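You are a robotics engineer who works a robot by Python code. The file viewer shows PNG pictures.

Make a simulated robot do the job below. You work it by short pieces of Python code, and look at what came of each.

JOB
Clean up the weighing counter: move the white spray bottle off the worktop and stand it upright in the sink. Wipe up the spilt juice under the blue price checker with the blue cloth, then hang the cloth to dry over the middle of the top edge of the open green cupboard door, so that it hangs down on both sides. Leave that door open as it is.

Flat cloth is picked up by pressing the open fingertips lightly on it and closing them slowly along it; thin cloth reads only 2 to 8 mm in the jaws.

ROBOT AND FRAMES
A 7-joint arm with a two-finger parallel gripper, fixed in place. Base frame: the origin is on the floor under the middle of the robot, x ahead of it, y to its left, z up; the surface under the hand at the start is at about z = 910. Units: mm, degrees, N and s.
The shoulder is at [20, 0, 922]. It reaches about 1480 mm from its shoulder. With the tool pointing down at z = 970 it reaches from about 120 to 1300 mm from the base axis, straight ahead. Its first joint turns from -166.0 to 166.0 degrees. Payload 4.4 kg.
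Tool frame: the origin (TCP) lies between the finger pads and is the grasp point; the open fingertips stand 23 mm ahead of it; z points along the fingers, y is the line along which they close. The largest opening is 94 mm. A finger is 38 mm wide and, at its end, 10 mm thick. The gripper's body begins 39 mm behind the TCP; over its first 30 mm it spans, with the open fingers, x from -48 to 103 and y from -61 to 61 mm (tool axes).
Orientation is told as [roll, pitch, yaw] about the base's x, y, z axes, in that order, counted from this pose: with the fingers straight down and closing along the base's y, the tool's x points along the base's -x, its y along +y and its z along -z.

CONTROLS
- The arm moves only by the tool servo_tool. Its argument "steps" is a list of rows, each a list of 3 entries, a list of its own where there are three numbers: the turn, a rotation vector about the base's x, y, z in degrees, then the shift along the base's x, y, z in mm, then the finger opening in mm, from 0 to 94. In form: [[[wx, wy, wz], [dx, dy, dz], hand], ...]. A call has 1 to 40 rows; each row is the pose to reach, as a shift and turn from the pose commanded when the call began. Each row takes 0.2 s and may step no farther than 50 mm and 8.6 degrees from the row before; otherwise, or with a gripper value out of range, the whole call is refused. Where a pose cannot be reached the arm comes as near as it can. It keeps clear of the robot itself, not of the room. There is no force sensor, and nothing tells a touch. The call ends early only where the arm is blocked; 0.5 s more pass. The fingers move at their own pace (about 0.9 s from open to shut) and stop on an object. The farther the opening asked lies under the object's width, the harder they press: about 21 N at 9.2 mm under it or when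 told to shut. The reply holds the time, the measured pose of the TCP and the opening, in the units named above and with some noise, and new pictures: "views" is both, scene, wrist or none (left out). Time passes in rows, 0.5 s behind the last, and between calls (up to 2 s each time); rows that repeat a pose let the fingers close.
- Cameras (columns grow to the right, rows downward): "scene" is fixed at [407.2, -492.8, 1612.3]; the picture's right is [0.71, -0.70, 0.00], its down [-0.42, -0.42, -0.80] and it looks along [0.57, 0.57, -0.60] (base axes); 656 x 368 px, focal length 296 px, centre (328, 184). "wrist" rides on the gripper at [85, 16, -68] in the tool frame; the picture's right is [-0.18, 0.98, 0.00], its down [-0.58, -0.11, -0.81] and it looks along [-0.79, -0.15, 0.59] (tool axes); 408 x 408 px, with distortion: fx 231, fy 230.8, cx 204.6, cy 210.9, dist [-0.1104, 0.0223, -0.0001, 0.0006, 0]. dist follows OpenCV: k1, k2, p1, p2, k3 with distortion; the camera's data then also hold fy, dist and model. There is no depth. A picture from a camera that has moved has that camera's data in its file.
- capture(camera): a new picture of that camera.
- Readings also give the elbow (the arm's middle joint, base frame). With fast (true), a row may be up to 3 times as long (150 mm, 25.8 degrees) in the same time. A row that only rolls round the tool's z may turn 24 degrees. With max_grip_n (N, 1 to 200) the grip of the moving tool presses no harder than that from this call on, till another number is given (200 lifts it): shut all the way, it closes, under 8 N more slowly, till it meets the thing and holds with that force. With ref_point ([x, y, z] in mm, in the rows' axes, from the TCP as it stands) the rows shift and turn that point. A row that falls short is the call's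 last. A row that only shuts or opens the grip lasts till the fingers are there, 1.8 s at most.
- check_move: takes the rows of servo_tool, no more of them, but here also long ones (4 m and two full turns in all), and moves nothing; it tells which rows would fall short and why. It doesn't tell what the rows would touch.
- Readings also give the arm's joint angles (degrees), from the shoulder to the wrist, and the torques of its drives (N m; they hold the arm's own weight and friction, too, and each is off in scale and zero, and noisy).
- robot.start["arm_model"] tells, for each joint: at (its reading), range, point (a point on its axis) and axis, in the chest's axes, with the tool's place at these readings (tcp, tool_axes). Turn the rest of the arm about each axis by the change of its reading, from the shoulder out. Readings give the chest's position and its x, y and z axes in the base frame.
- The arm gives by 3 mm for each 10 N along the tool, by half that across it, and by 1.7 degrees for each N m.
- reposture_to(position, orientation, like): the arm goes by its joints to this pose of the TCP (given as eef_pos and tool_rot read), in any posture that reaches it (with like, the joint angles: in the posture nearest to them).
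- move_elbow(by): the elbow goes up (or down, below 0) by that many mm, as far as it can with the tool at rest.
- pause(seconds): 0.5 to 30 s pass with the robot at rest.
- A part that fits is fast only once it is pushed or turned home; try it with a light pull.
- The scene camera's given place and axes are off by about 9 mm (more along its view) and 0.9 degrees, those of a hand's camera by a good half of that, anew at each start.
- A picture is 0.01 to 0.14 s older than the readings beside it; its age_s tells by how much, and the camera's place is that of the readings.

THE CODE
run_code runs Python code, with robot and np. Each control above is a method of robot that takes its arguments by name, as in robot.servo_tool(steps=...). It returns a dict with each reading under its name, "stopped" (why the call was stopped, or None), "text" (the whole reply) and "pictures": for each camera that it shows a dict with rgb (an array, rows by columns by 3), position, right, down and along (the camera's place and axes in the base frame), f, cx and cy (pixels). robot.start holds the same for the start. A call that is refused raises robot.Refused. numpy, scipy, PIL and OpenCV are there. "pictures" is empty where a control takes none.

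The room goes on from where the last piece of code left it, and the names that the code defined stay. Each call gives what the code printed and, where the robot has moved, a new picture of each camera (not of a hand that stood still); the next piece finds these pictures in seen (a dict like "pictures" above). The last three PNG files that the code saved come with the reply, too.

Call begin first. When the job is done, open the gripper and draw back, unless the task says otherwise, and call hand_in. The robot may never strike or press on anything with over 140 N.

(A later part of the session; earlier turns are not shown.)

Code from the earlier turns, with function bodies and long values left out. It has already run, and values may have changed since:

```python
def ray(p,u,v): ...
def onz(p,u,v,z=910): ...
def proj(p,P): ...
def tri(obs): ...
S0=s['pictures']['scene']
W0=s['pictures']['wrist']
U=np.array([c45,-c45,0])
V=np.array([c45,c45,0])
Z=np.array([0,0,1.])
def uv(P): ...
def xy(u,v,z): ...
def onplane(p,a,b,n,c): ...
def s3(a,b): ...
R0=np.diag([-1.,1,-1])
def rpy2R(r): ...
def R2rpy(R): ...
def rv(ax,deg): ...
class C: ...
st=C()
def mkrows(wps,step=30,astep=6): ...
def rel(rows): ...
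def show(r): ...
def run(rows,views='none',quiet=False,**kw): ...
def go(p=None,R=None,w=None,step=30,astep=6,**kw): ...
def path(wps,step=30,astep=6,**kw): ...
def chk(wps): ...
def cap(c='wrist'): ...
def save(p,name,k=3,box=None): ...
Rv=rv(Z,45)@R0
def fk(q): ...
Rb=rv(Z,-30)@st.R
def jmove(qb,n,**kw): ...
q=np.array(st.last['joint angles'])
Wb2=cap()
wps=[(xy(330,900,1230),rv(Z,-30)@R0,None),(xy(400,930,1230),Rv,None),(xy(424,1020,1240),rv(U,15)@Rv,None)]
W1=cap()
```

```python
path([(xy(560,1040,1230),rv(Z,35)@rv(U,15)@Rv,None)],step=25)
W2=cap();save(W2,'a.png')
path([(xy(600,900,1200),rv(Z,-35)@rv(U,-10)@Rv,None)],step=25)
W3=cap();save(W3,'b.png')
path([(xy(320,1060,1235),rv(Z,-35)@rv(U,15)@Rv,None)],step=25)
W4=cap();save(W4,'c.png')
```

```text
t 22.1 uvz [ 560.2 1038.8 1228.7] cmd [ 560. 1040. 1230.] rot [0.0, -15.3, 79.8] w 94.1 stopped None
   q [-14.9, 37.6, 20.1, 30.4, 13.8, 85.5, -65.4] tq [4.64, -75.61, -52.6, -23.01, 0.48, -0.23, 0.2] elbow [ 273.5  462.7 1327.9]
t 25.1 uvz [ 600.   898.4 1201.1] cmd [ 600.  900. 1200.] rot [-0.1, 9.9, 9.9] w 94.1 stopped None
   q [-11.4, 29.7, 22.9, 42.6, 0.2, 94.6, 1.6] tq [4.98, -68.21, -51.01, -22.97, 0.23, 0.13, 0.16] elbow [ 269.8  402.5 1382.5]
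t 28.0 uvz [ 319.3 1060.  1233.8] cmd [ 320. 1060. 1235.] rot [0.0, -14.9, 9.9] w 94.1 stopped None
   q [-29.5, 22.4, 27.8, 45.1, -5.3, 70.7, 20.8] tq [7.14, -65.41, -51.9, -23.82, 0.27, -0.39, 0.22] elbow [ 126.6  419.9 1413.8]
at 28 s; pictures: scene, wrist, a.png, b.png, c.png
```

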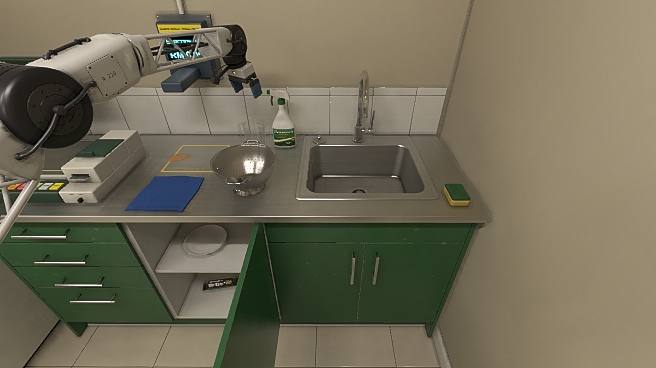

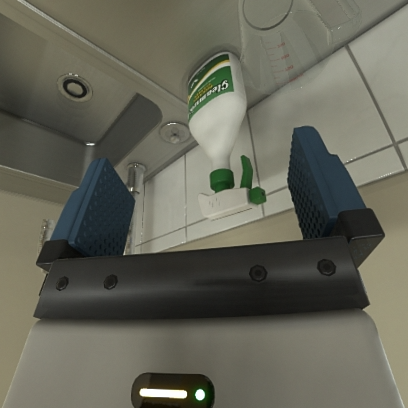

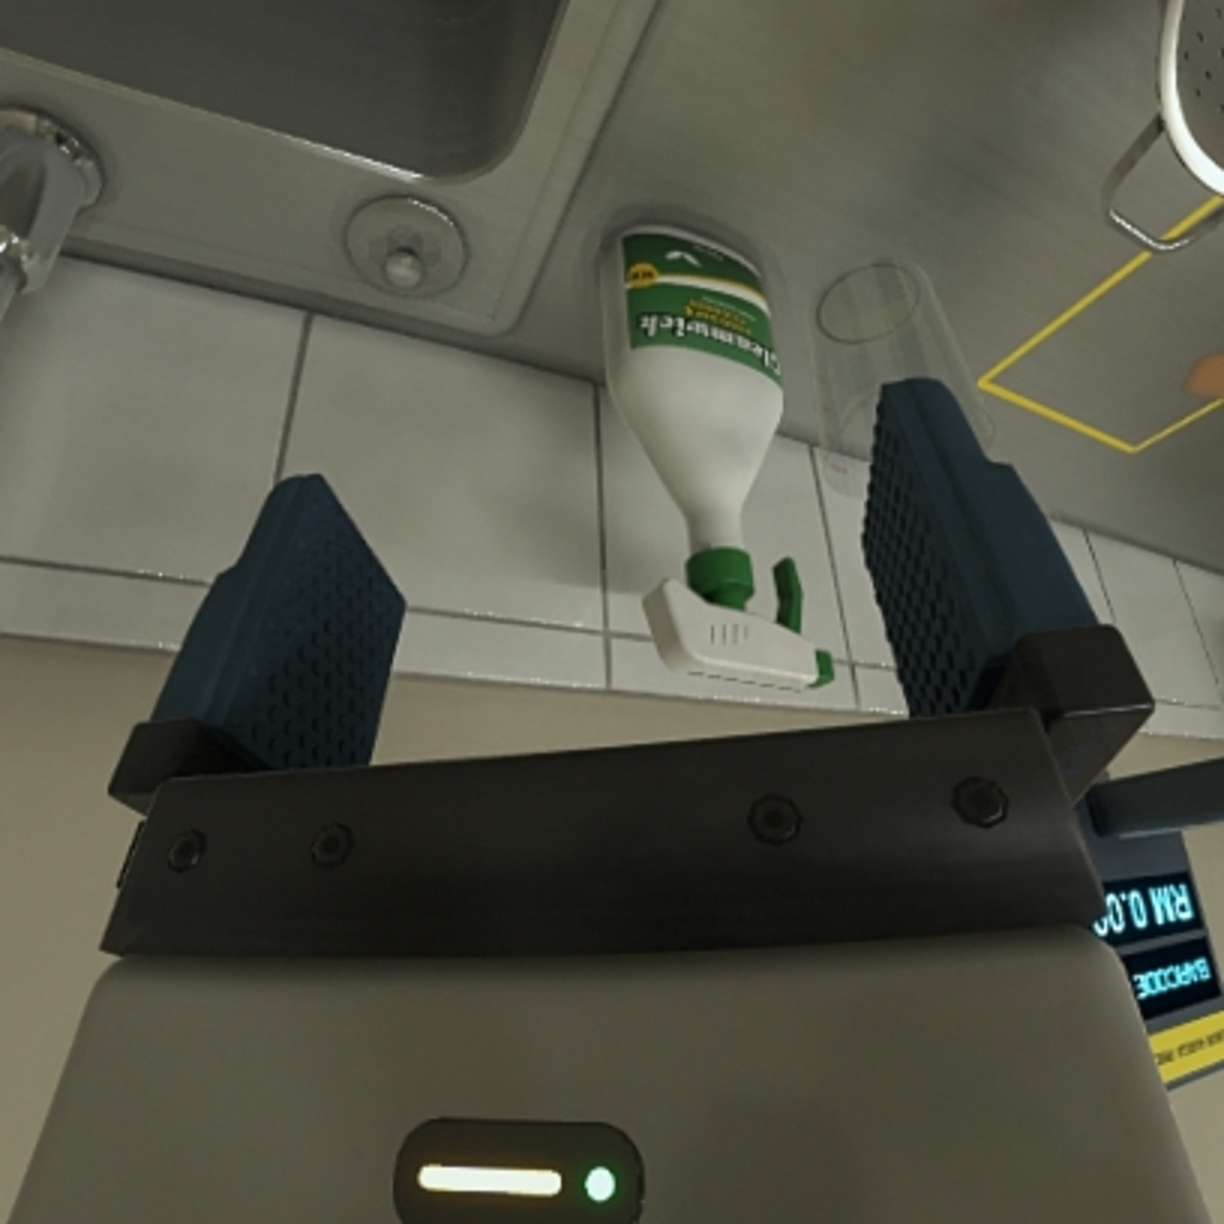

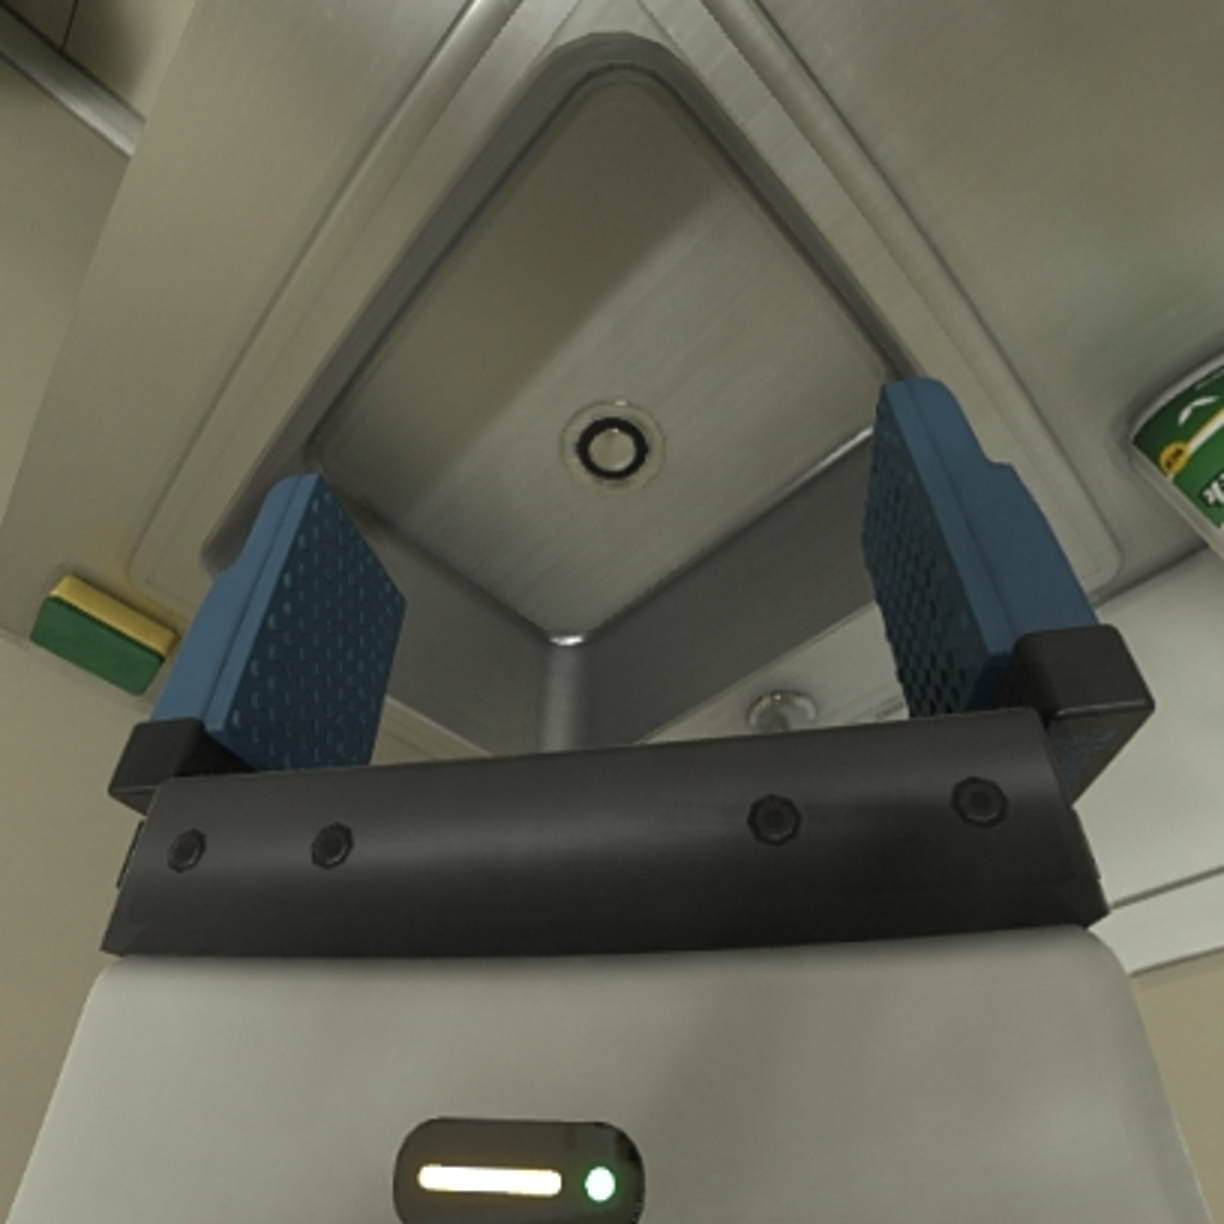

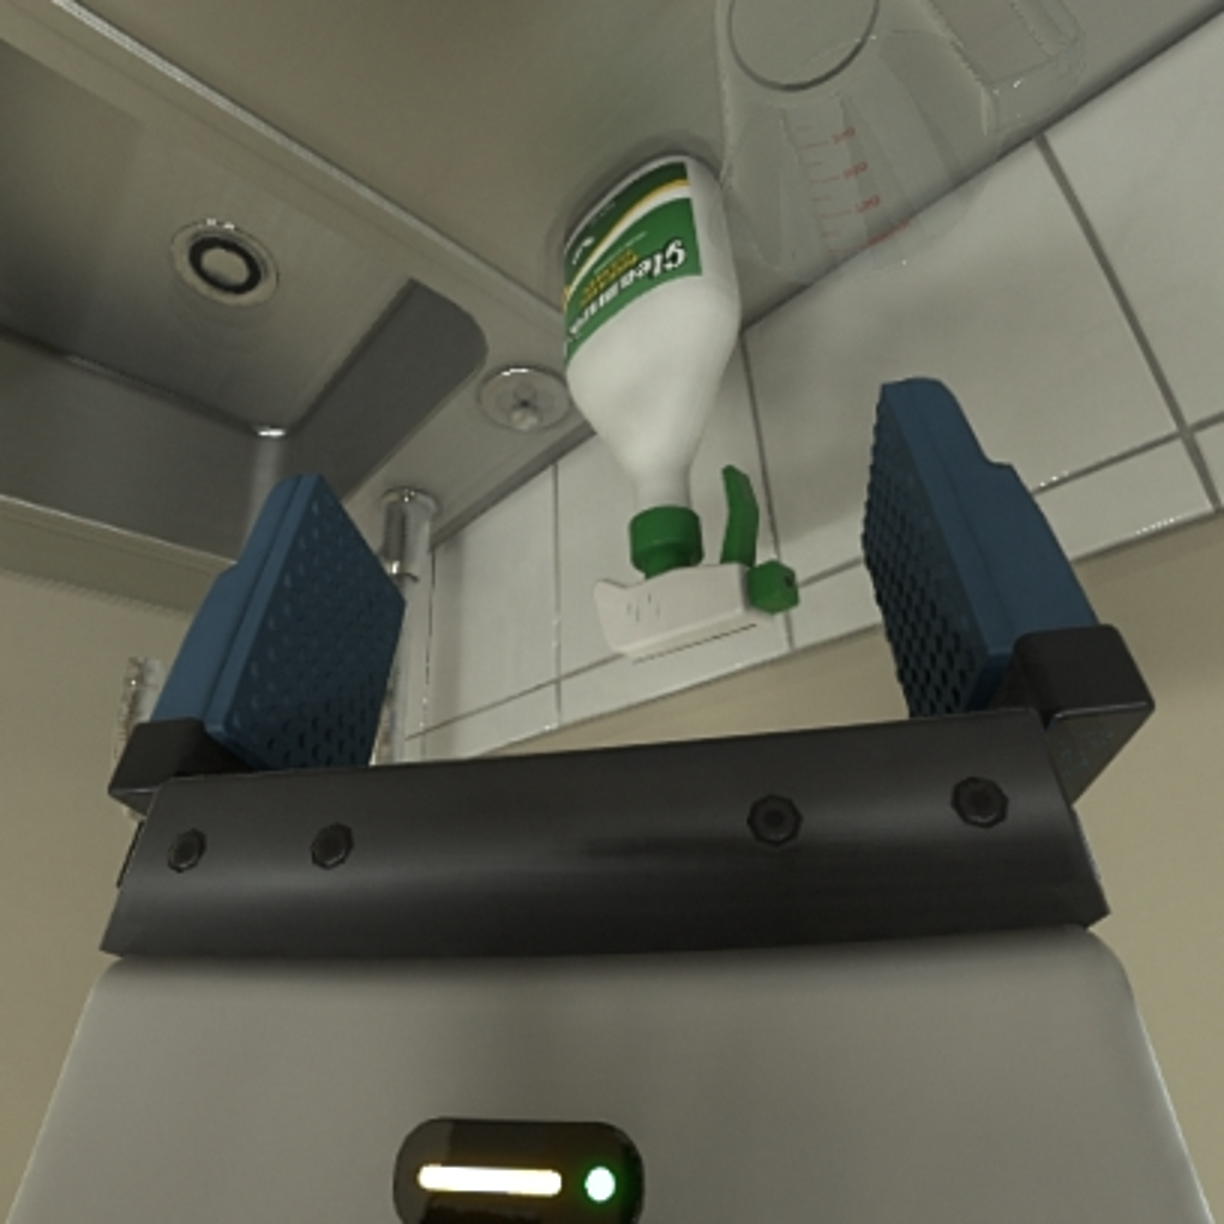

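```python
def T3(name,*obs):
    X,e=tri([(p,*s3(a,b)) for p,a,b in obs]);print(name,uv(X),e);return X
T3('trigger tip',(W1,762,490),(W2,786,559),(W4,731,467))
T3('nozzle',(W1,803,606),(W4,772,586),(W2,818,667))
T3('collar',(W1,677,533),(W2,720,573),(W4,666,541))
T3('neck',(W1,674,490),(W2,715,530),(W4,662,493))
T3('top line rear',(W1,646,641),(W2,686,672),(W4,632,661))
T3('top line front',(W1,770,637),(W2,804,688),(W4,757,625))
T3('tail',(W1,598,556),(W2,660,582),(W4,600,581))
T3('drain',(W3,613,448),(W4,224,264),(S0,1077,578))
T3('drain',(W3,613,448),(W4,224,264))
T3('plug',(W1,423,352),(W2,403,268),(W4,524,416))
T3('yBR',(W1,1113,154),(W2,982,383),(W0,750,716))
T3('jug bottom',(W1,873,147),(W2,868,303))
T3('sinkcorner',(W3,566,640),(W4,270,433))
for n,(a,b) in {'headtop':(720,640),'headbot':(720,568),'collar L':(642,533),'collar R':(712,533),'collar bot':(677,503),'neckL':(646,490),'neckR':(702,490),'flare':(672,465),'trig in':(762,530),'trig in top':(753,567),'tail':(593,560),'nozz':(820,606)}.items():
    print(n,uv(onplane(W1,*s3(a,b),V,1203)))
```

```text
trigger tip [ 380.9 1197.  1109.9] [0.4, 0.9, 1.3]
nozzle [ 370.8 1197.9 1168.7] [0.8, 1.0, 0.2]
collar [ 422. 1200. 1125.] [0.6, 0.6, 0.4]
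neck [ 421.6 1200.1 1100.6] [1.3, 0.6, 0.8]
top line rear [ 443.6 1199.8 1176.8] [4.2, 2.7, 2.8]
top line front [ 383.1 1199.6 1180.4] [3.5, 2.0, 2.2]
tail [ 458.6 1194.3 1135.3] [0.6, 2.3, 2.1]
drain [ 775.  1046.1  739.3] [2.9, 0.0, 2.9]
drain [ 771.3 1044.9  742.2] [1.1, 1.1]
plug [ 581.3 1242.8  935.1] [2.0, 1.0, 2.2]
yBR [ 149.5 1198.2  911.7] [1.3, 1.0, 0.4]
jug bottom [ 290.6 1176.2  910. ] [0.3, 0.3]
sinkcorner [ 960.6 1161.   759.9] [0.4, 0.4]
headtop [ 407.6 1203.  1178.9]
headbot [ 403.9 1203.  1144.4]
collar L [ 438.  1203.  1121.3]
collar R [ 405.6 1203.  1126.1]
collar bot [ 420.3 1203.  1107.5]
neckL [ 434.5 1203.  1097.9]
neckR [ 407.9 1203.  1102.2]
flare [ 420.9 1203.  1085.6]
trig in [ 382.9 1203.  1127.8]
trig in top [ 389.3 1203.  1145.9]
tail [ 462.  1203.  1132.2]
nozz [ 363.1 1203.  1168.4]
at 28 s; pictures: none, as the robot has not moved
```

```python
Ru=rv(Z,-45)@R0  # camera on -u side, closing along v
def Rg(t,s_): return rv(U,s_)@rv(V,-t)@Ru
print(uv(Rg(25,0)[:,2]*100),uv(Rg(25,0)[:,0]*100),uv(Rg(0,10)[:,2]*100))
for t,s_ in [(0,0),(15,0),(20,0),(25,0),(30,0),(35,0),(15,5),(20,4),(25,4)]:
    R=Rg(t,s_);P=xy(420,1200,1160)
    wr=P-R[:,2]*177
    a=robot.check_move(steps=rel([(xy(380,1120,1230),R,94),(P+xy(0,-15,50),R,94),(P,R,94)]))['text']
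    print(t,s_,round(np.linalg.norm(wr-np.array([20,0,923])),1),a)
```

```text
[ 42.3   0.  -90.6] [-90.6  -0.  -42.3] [  0.   17.4 -98.5]
0 0 1320.0 would fall short: row 2, 3 (row 2: the arm is stretched; short by 21.0 mm and 0.0 degrees; no clear posture reaches the last pose from here)
15 0 1304.7 every row is in reach
20 0 1299.3 every row is in reach
25 0 1293.8 every row is in reach
30 0 1288.1 every row is in reach
35 0 1282.5 every row is in reach
15 5 1291.0 every row is in reach
20 4 1288.6 every row is in reach
25 4 1283.4 every row is in reach
at 28 s; pictures: scene, wrist
```

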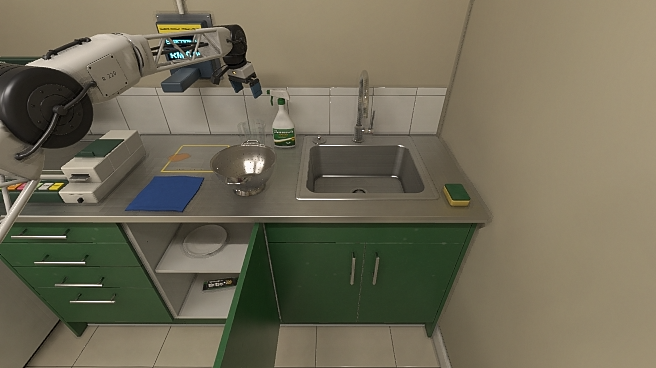

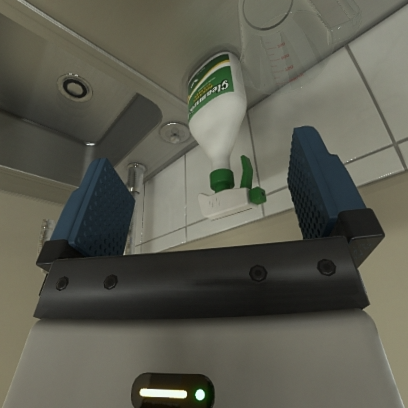

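```python
RG=Rg(20,2.5)
wps=[(xy(320,1080,1215),RG,None),(xy(320,1198,1200),RG,None)]
print(robot.check_move(steps=rel(mkrows(wps)))['text'])
path(wps,step=15)
W5=cap();save(W5,'a.png')
```

```text
every row is in reach
t 32.3 uvz [ 319.8 1196.7 1199.2] cmd [ 320. 1198. 1200.] rot [2.7, -19.9, -46.1] w 94.1 stopped None
   q [-33.2, 51.3, 11.8, 20.0, -19.0, 90.2, 77.7] tq [2.13, -82.29, -54.63, -23.23, -0.15, -0.04, 0.14] elbow [ 133.6  589.7 1244.7]
at 32 s; pictures: scene, wrist, a.png
```

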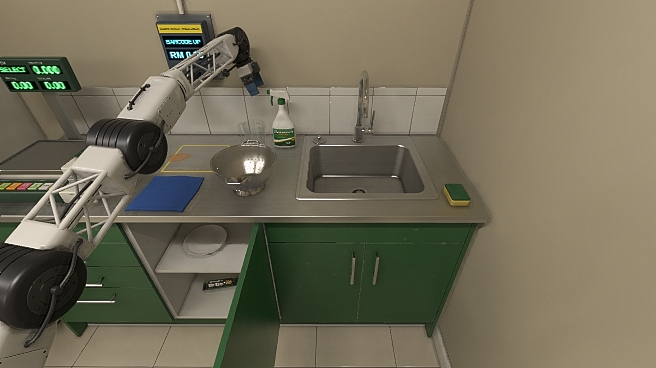

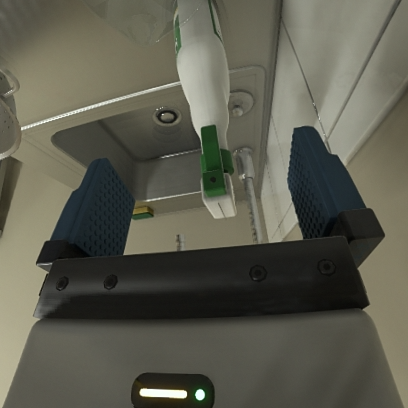

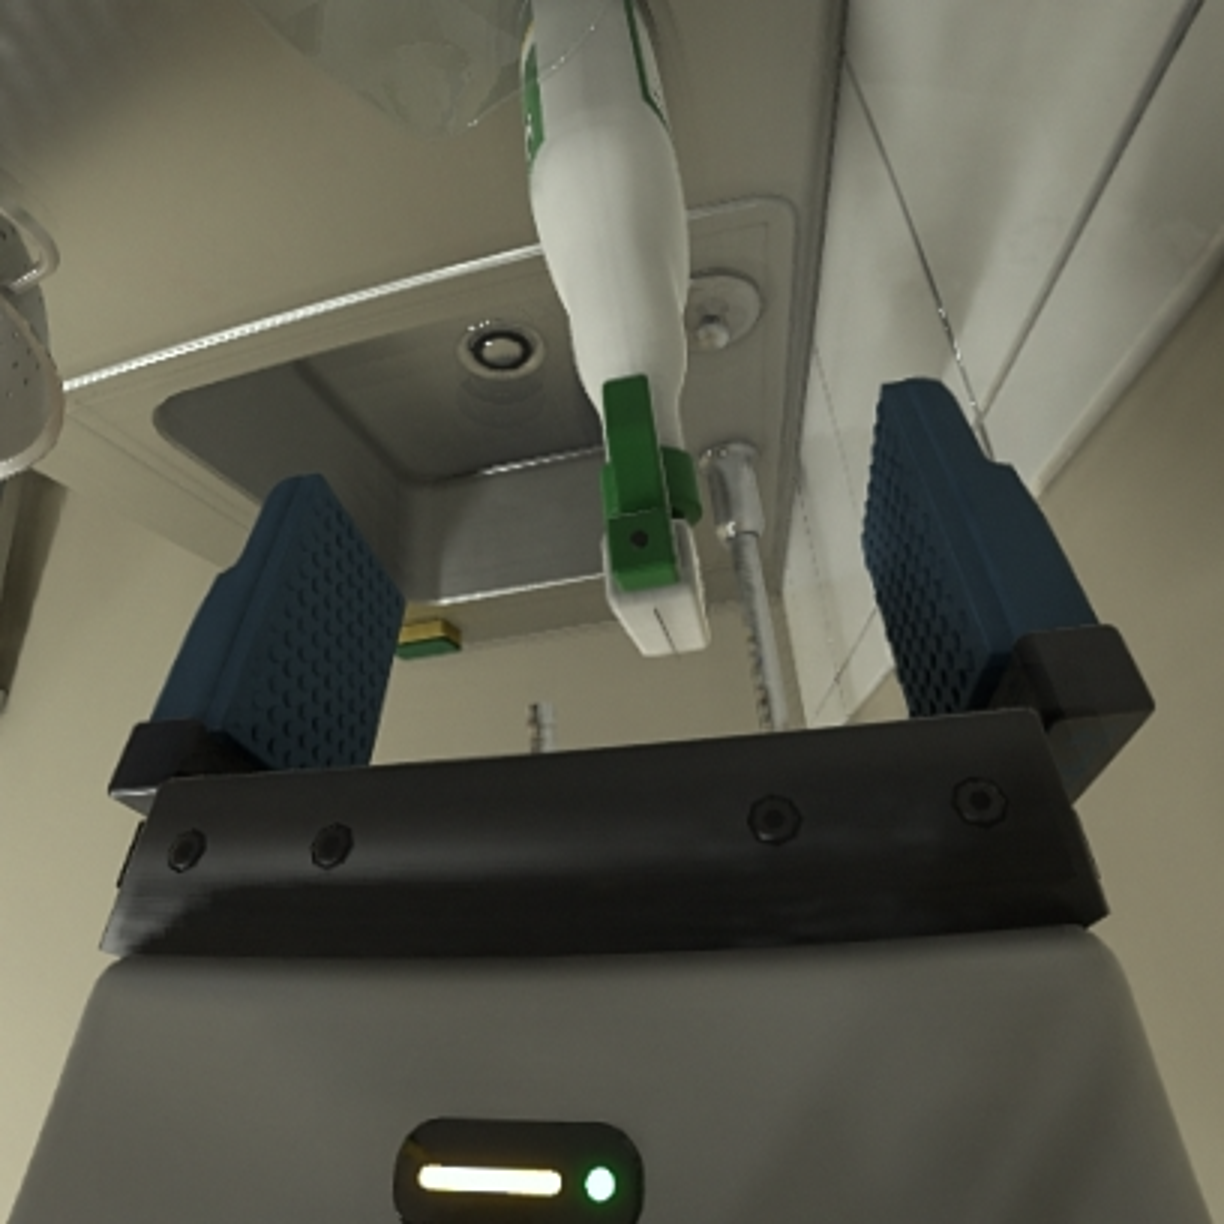

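```python
for n,(a,b),u in [('nozzle hole',(640,540),363),('line front',(655,607),384),('line rear',(677,654),443),('rear L',(643,656),445),('rear R',(708,648),445),('collar L',(601,475),422),('collar R',(700,490),422),('trig tip',(625,379),381),('head L',(601,538),385),('head R',(690,525),385)]:
    print(n,uv(onplane(W5,*s3(a,b),U,u)))
T3('trigger tip',(W1,762,490),(W2,786,559),(W4,731,467),(W5,625,379))
# finger geometry check
R=rpy2R(st.last['tool_rot']);P=np.array(st.last['eef_pos'])
for y in(-47,47):
    print([ (proj(W5,P+R@np.array([x,y,23]))*3+1) for x in (19,-19)])
```

```text
nozzle hole [ 363.  1197.9 1168.3]
line front [ 384.  1197.6 1178.1]
line rear [ 443.  1198.1 1176. ]
rear L [ 445.  1186.2 1174.4]
rear R [ 445.  1208.7 1175. ]
collar L [ 422. 1182. 1115.]
collar R [ 422.  1214.3 1127.3]
trig tip [ 381.  1197.9 1109.3]
head L [ 385.  1185.3 1155.7]
head R [ 385.  1209.7 1156.4]
trigger tip [ 380.8 1197.6 1109.6] [0.4, 0.9, 1.4, 0.4]
[array([331.7, 470. ]), array([418.5, 603.4])]
[array([893.3, 382.9]), array([869.9, 548.6])]
at 32 s; pictures: none, as the robot has not moved
```

```python
RG=Rg(20,2)
path([(xy(385,1198.5,1185),RG,None),(xy(421,1198.5,1163),RG,None)],step=8)
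W6=cap();save(W6,'a.png');save(cap('scene'),'b.png',8,(220,50,340,160))
```

```text
t 35.6 uvz [ 421.5 1197.2 1162.4] cmd [ 421.  1198.5 1163. ] rot [2.2, -19.9, -46.0] w 94.1 stopped None
   q [-28.6, 58.5, 8.0, 14.9, -18.5, 90.8, 72.7] tq [4.6, -85.99, -53.87, -22.08, 0.04, -0.26, 0.48] elbow [ 188.8  605.6 1187.5]
at 36 s; pictures: scene, wrist, a.png, b.png
```

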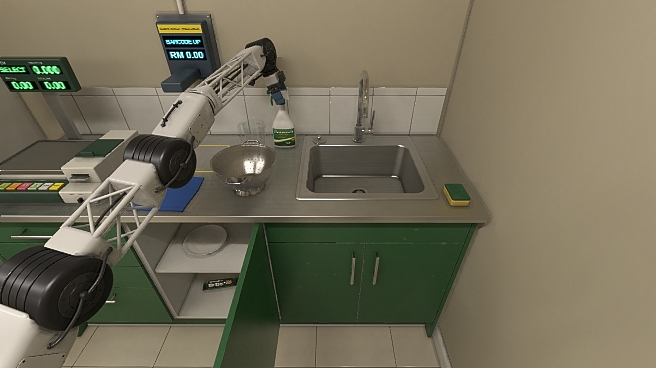

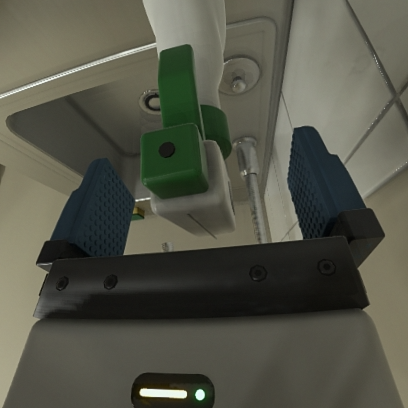

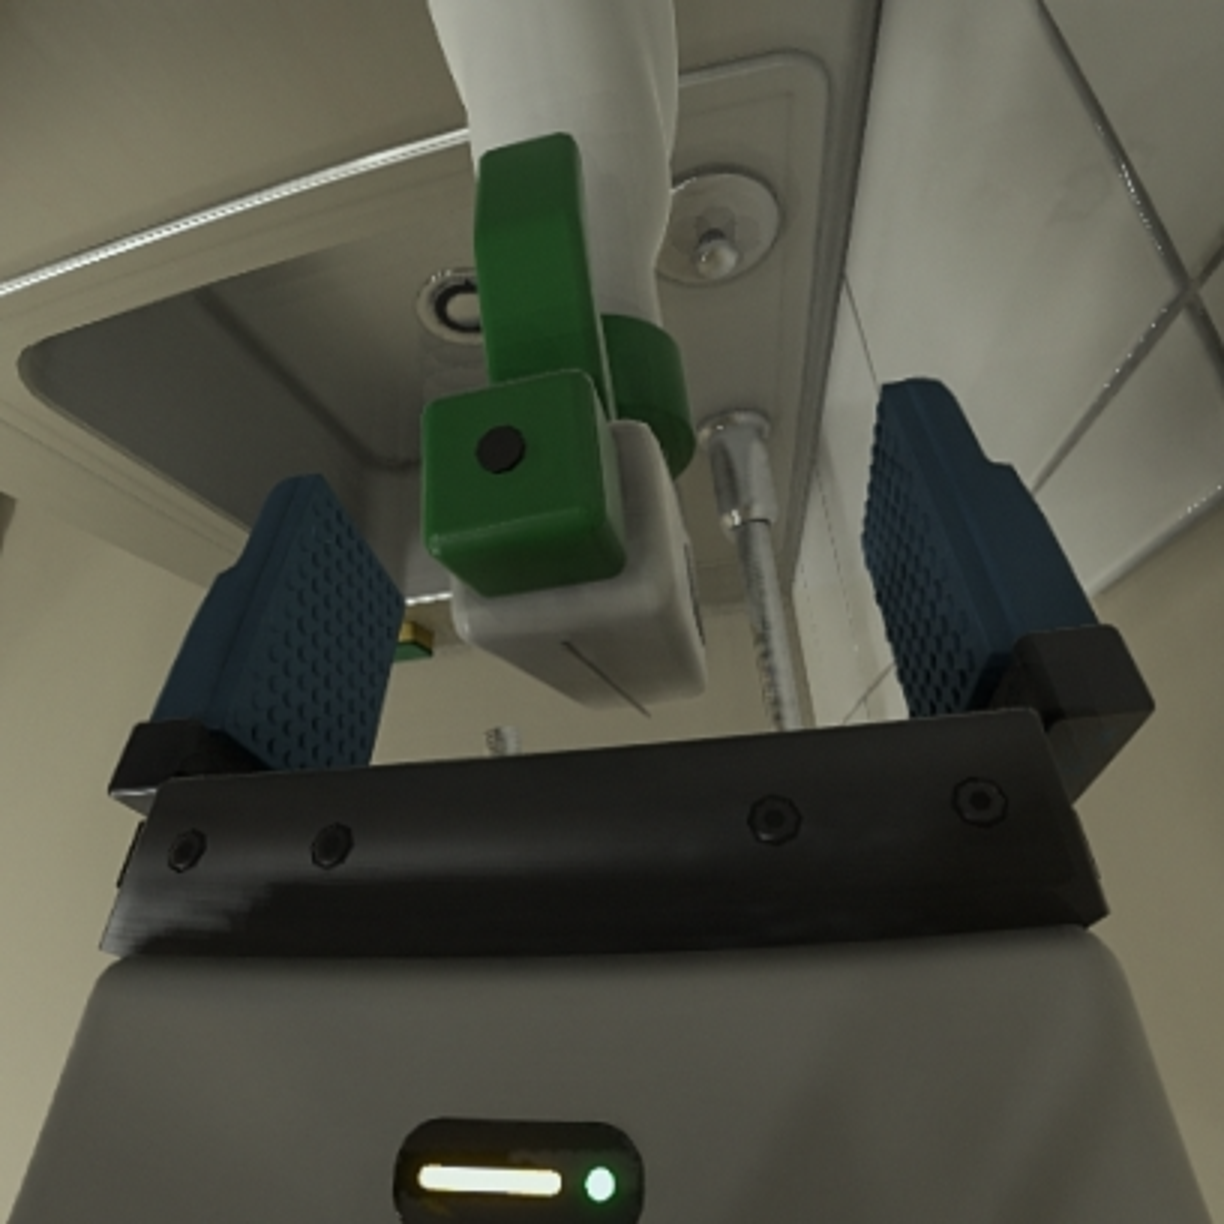

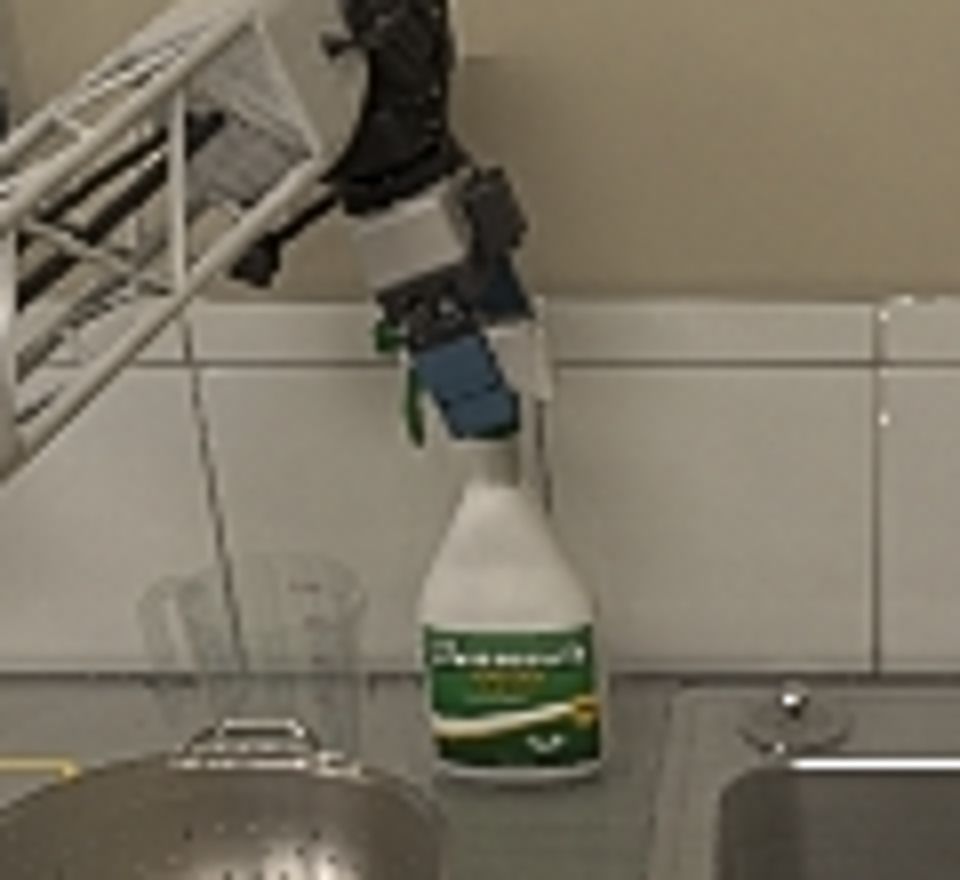

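```python
def grip(ws,**kw): return run([(st.p,st.R,w) for w in ws],**kw)
grip([60,40,34,30,26,22,18,10,0,0,0])
W7=cap();save(W7,'a.png',2);save(cap('scene'),'b.png',8,(220,50,340,160))
```

```text
t 39.3 uvz [ 420.6 1196.8 1163.5] cmd [ 421.  1198.5 1163. ] rot [1.2, -19.9, -45.6] w 24.0 stopped None
   q [-28.6, 59.3, 7.2, 14.7, -18.8, 92.0, 72.1] tq [3.43, -80.85, -50.79, -20.16, 0.23, -0.76, 0.46] elbow [ 188.7  609.5 1185.4]
at 39 s; pictures: scene, wrist, a.png, b.png
```

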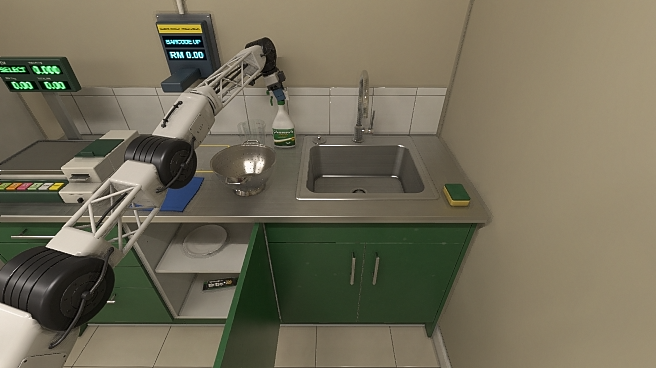

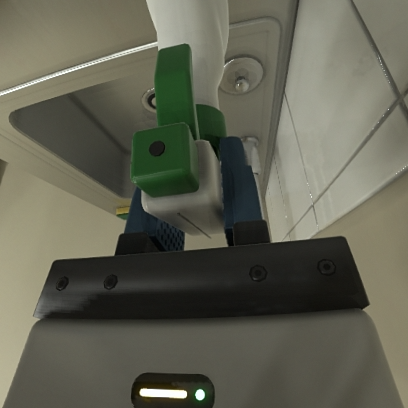

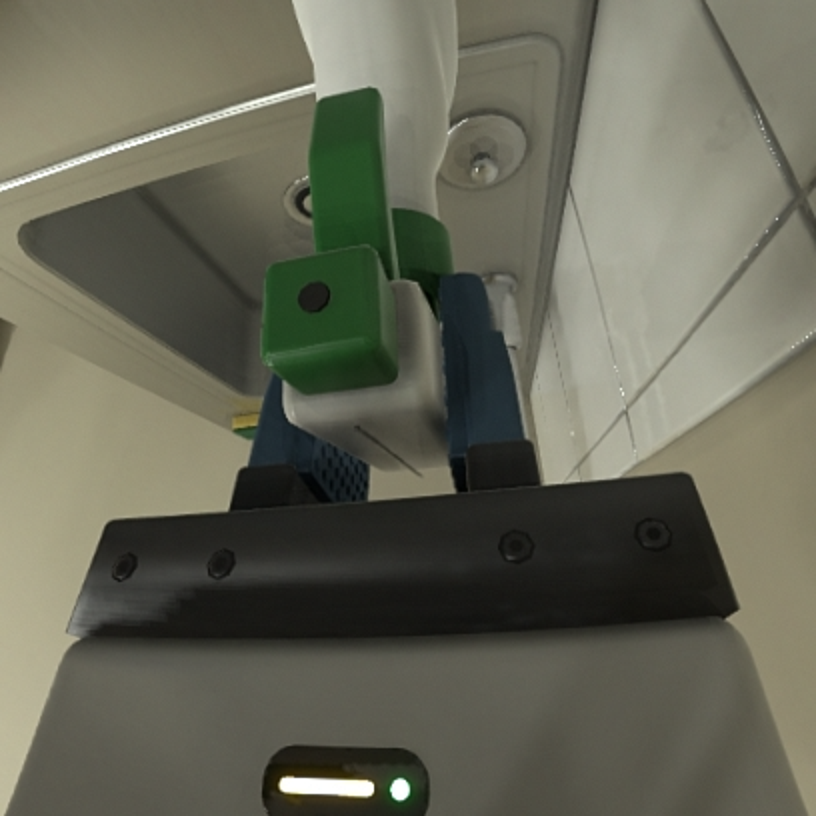

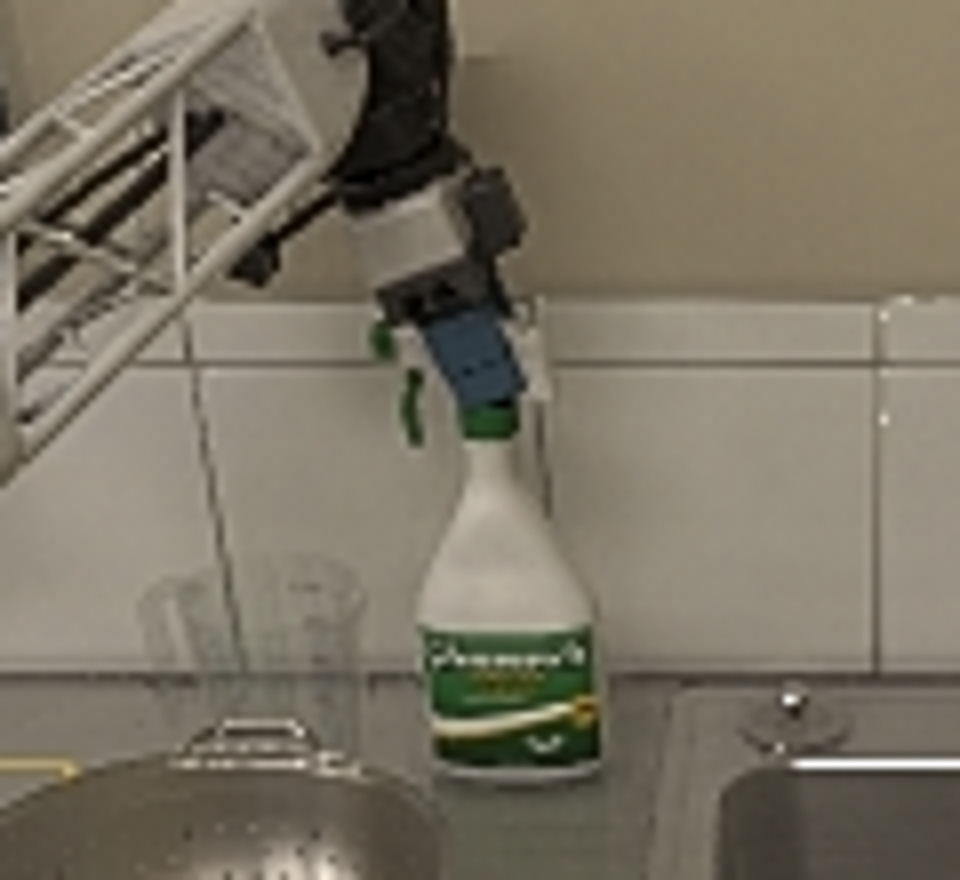

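```python
wps=[(xy(421,1196,1180),RG,0),(xy(428,1160,1208),Rg(20,1),0)]
print(robot.check_move(steps=rel(mkrows(wps)))['text'])
path(wps,step=6)
W8=cap();save(W8,'a.png',2);save(cap('scene'),'b.png',8,(220,50,340,160))
```

```text
every row is in reach
t 42.1 uvz [ 428.8 1159.2 1207.9] cmd [ 428. 1160. 1208.] rot [1.2, -20.1, -45.6] w 24.0 stopped None
   q [-27.8, 50.8, 9.3, 24.0, -18.8, 88.7, 72.4] tq [4.43, -91.62, -59.14, -28.76, -0.31, -0.77, 0.06] elbow [ 186.3  569.9 1261.5]
at 42 s; pictures: scene, wrist, a.png, b.png
```

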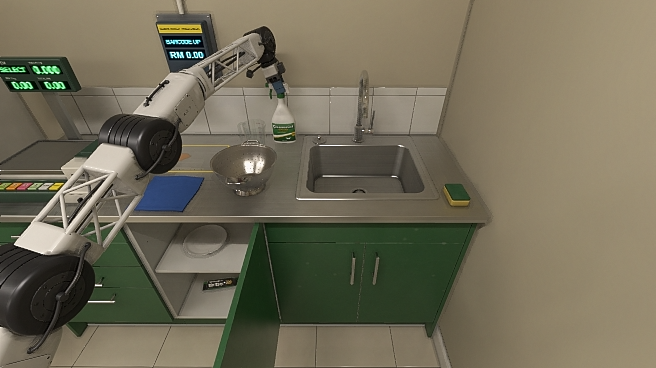

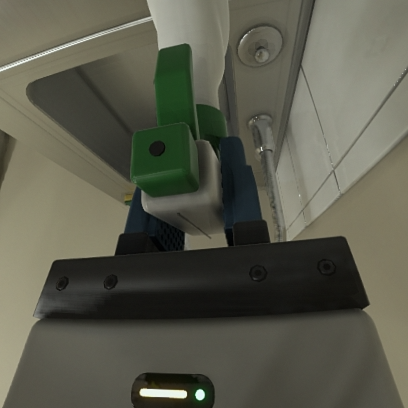

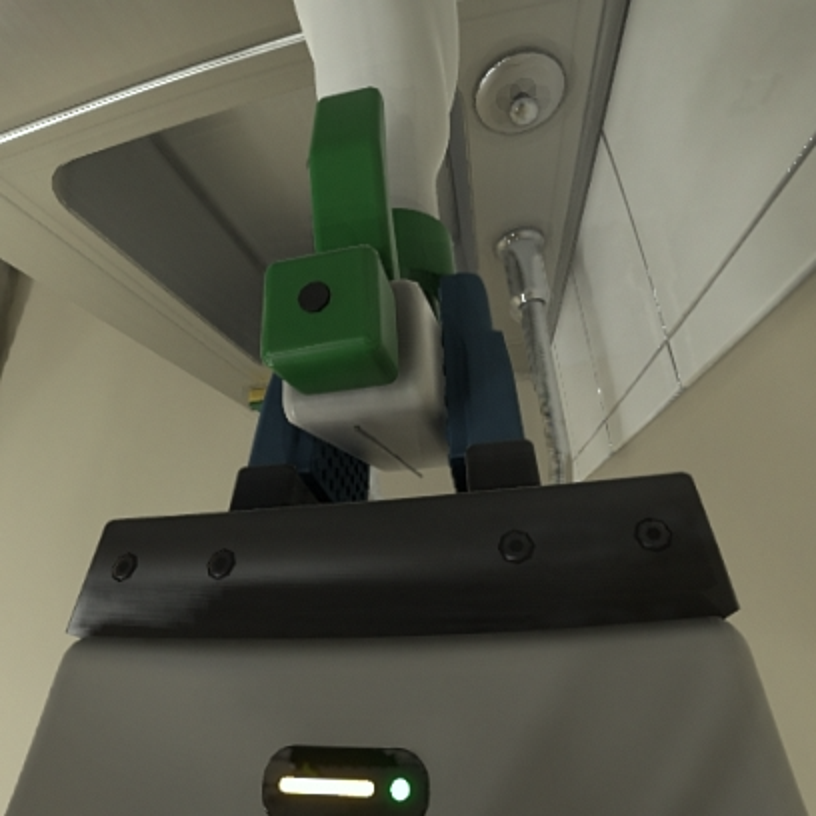

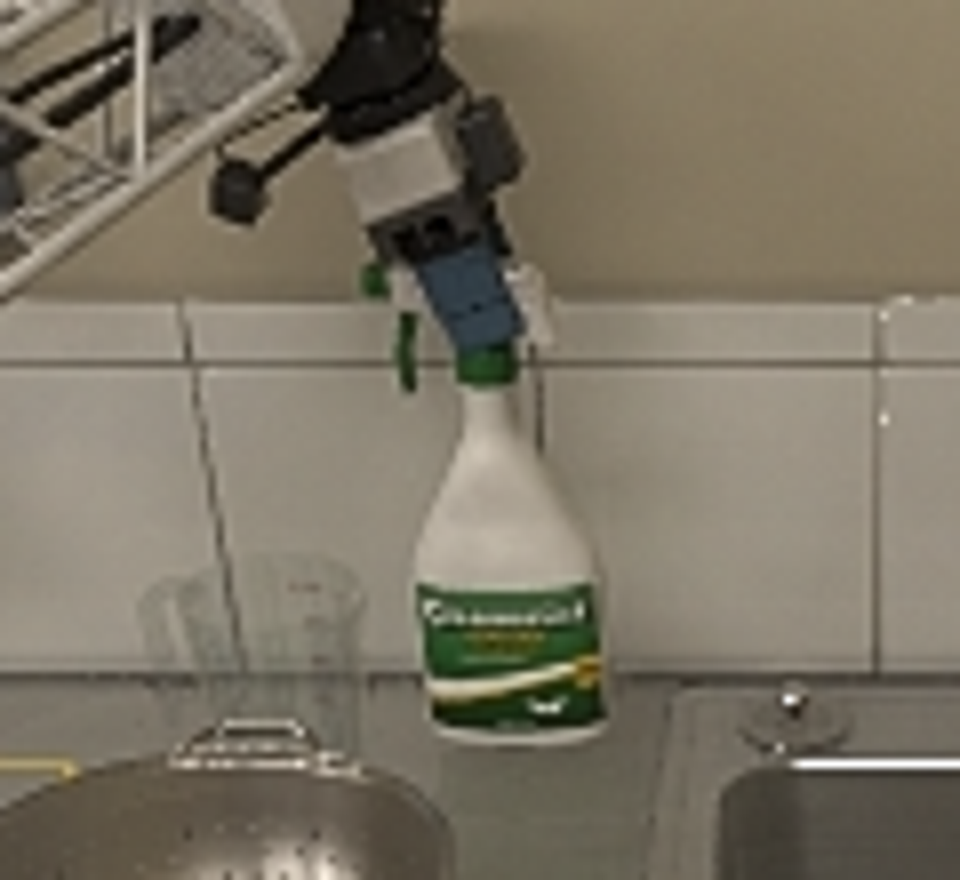

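```python
RP=Rg(20,0.5)
wps=[(xy(540,1080,1212),RP,0),(xy(665,965,1210),RP,0),(xy(665,965,1030),RP,0)]
print(robot.check_move(steps=rel(mkrows(wps)))['text'])
path(wps,step=14)
W9=cap();save(W9,'a.png',2);save(cap('scene'),'b.png',6,(260,90,440,220))
```

```text
every row is in reach
t 49.8 uvz [ 665.2  965.2 1030. ] cmd [ 665.  965. 1030.] rot [0.4, -19.8, -45.1] w 24.0 stopped None
   q [-13.1, 34.3, 25.3, 47.2, -18.6, 63.4, 65.2] tq [5.18, -82.28, -60.51, -28.52, -0.48, -0.47, 0.02] elbow [ 282.6  445.8 1331.3]
at 50 s; pictures: scene, wrist, a.png, b.png
```

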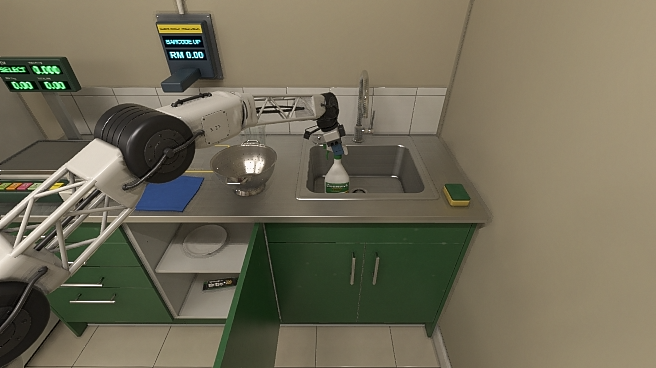

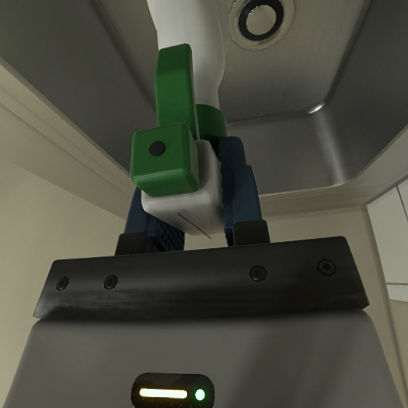

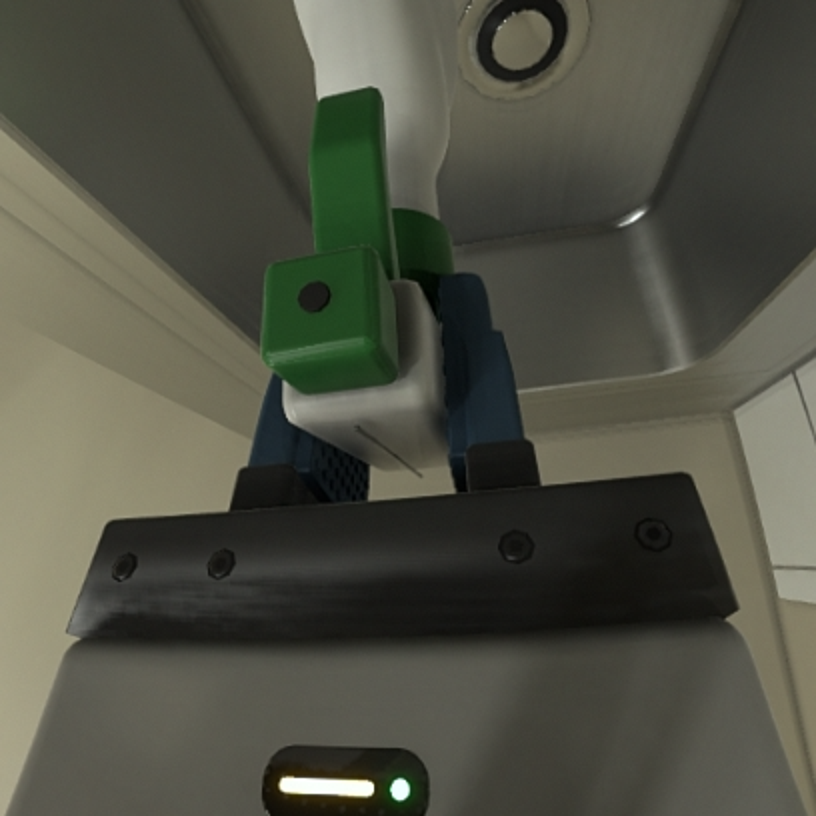

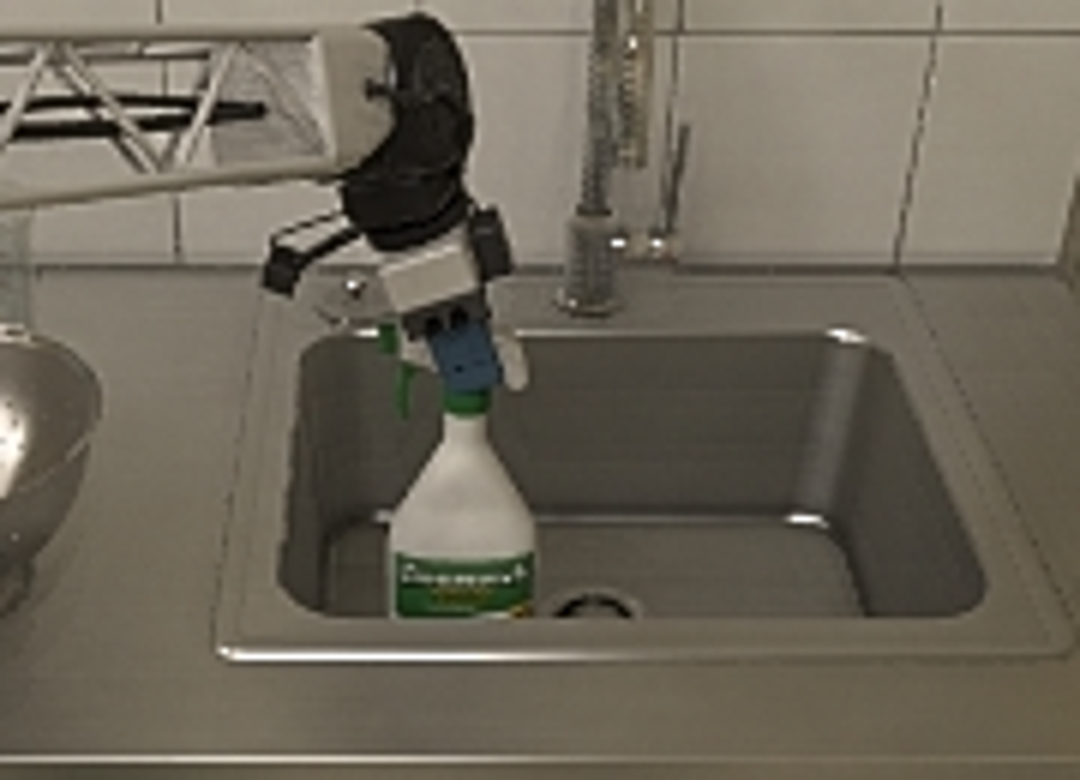

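```python
X,e=tri([(W3,*s3(613,448)),(W4,*s3(224,264)),(W9,522/2-.25,39/2-.25),(W5,*s3(501,349))]);print(uv(X),e)
def tq(n=3):
    a=[robot.capture(camera='wrist') for _ in range(n)]
    return a
r=robot.capture(camera='wrist');print(r.keys())
base=None
for z in [1015,1008,1004,1001,998,996,994,992,990,988]:
    r=go(xy(665,965,z),step=4,quiet=True)
    t=np.array(r['joint torques'])
    print(z,uv(np.array(r['eef_pos'])),t,r['width'])
    if base is None: base=t
    if t[3]-base[3]>3.0 and t[1]-base[1]>4: break
```

```text
[ 770.8 1044.   744.1] [1.0, 1.7, 1.2, 0.7]
dict_keys(['stopped', 'text', 'taken', 'pictures'])
1015 [ 665.   963.4 1014.2] [  5.9 -82.9 -60.8 -27.8  -0.3  -0.5   0.1] 24.0
1008 [ 665.   964.1 1007.9] [  5.2 -82.5 -62.5 -27.7  -0.4  -0.4   0.2] 24.0
1004 [ 666.   963.9 1004.3] [  2.9 -84.2 -60.5 -28.5  -0.2  -0.4   0.1] 24.0
1001 [ 665.1  963.8 1000.2] [  4.9 -84.8 -62.7 -28.7  -0.2  -0.5  -0.1] 24.0
998 [665.7 964.1 998.5] [  5.5 -83.  -61.5 -26.4  -0.5  -0.4   0.3] 24.0
996 [664.8 962.8 994.8] [  3.4 -83.5 -62.5 -27.1  -0.2  -0.6   0.2] 24.0
994 [665.8 964.1 993.5] [  3.6 -84.1 -60.1 -27.3  -0.5  -0.5   0.3] 24.0
992 [665.4 963.5 993.9] [  4.9 -75.1 -54.4 -24.3  -0.    0.2  -0.1] 24.0
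at 55 s; pictures: scene, wrist
```

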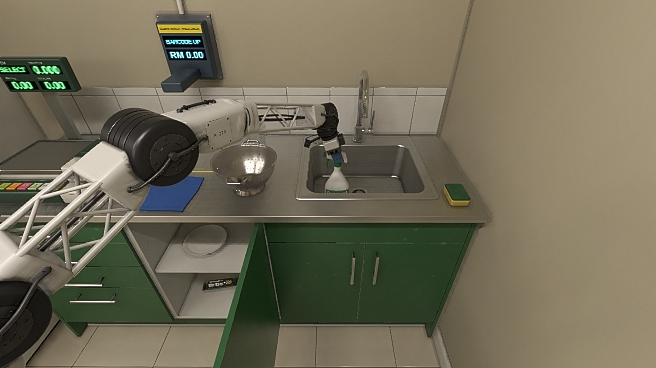

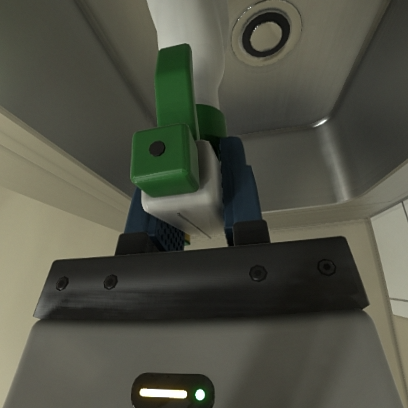

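```python
grip([16,20,24,28,32,40,55,75,94,94])
Wa=cap();save(Wa,'a.png',2)
path([(xy(640,965,1060),None,94),(xy(580,965,1130),None,94)],step=15)
Wa=cap();save(Wa,'b.png',2);save(cap('scene'),'c.png',6,(260,90,440,220))
```

```text
t 58.7 uvz [664.4 963.9 990.8] cmd [665. 965. 992.] rot [0.4, -19.8, -45.3] w 93.4 stopped None
   q [-13.1, 34.8, 26.6, 48.0, -19.0, 60.9, 66.1] tq [3.53, -74.3, -53.21, -23.84, 0.15, -0.13, 0.16] elbow [ 288.4  449.3 1318.4]
t 61.6 uvz [ 581.2  962.2 1129.8] cmd [ 580.  965. 1130.] rot [0.5, -19.9, -45.3] w 93.4 stopped None
   q [-16.8, 27.9, 24.3, 50.9, -18.6, 68.0, 67.6] tq [6.02, -70.43, -52.28, -23.4, -0.1, -0.12, 0.22] elbow [ 229.   416.5 1389.4]
at 62 s; pictures: scene, wrist, a.png, b.png, c.png
```

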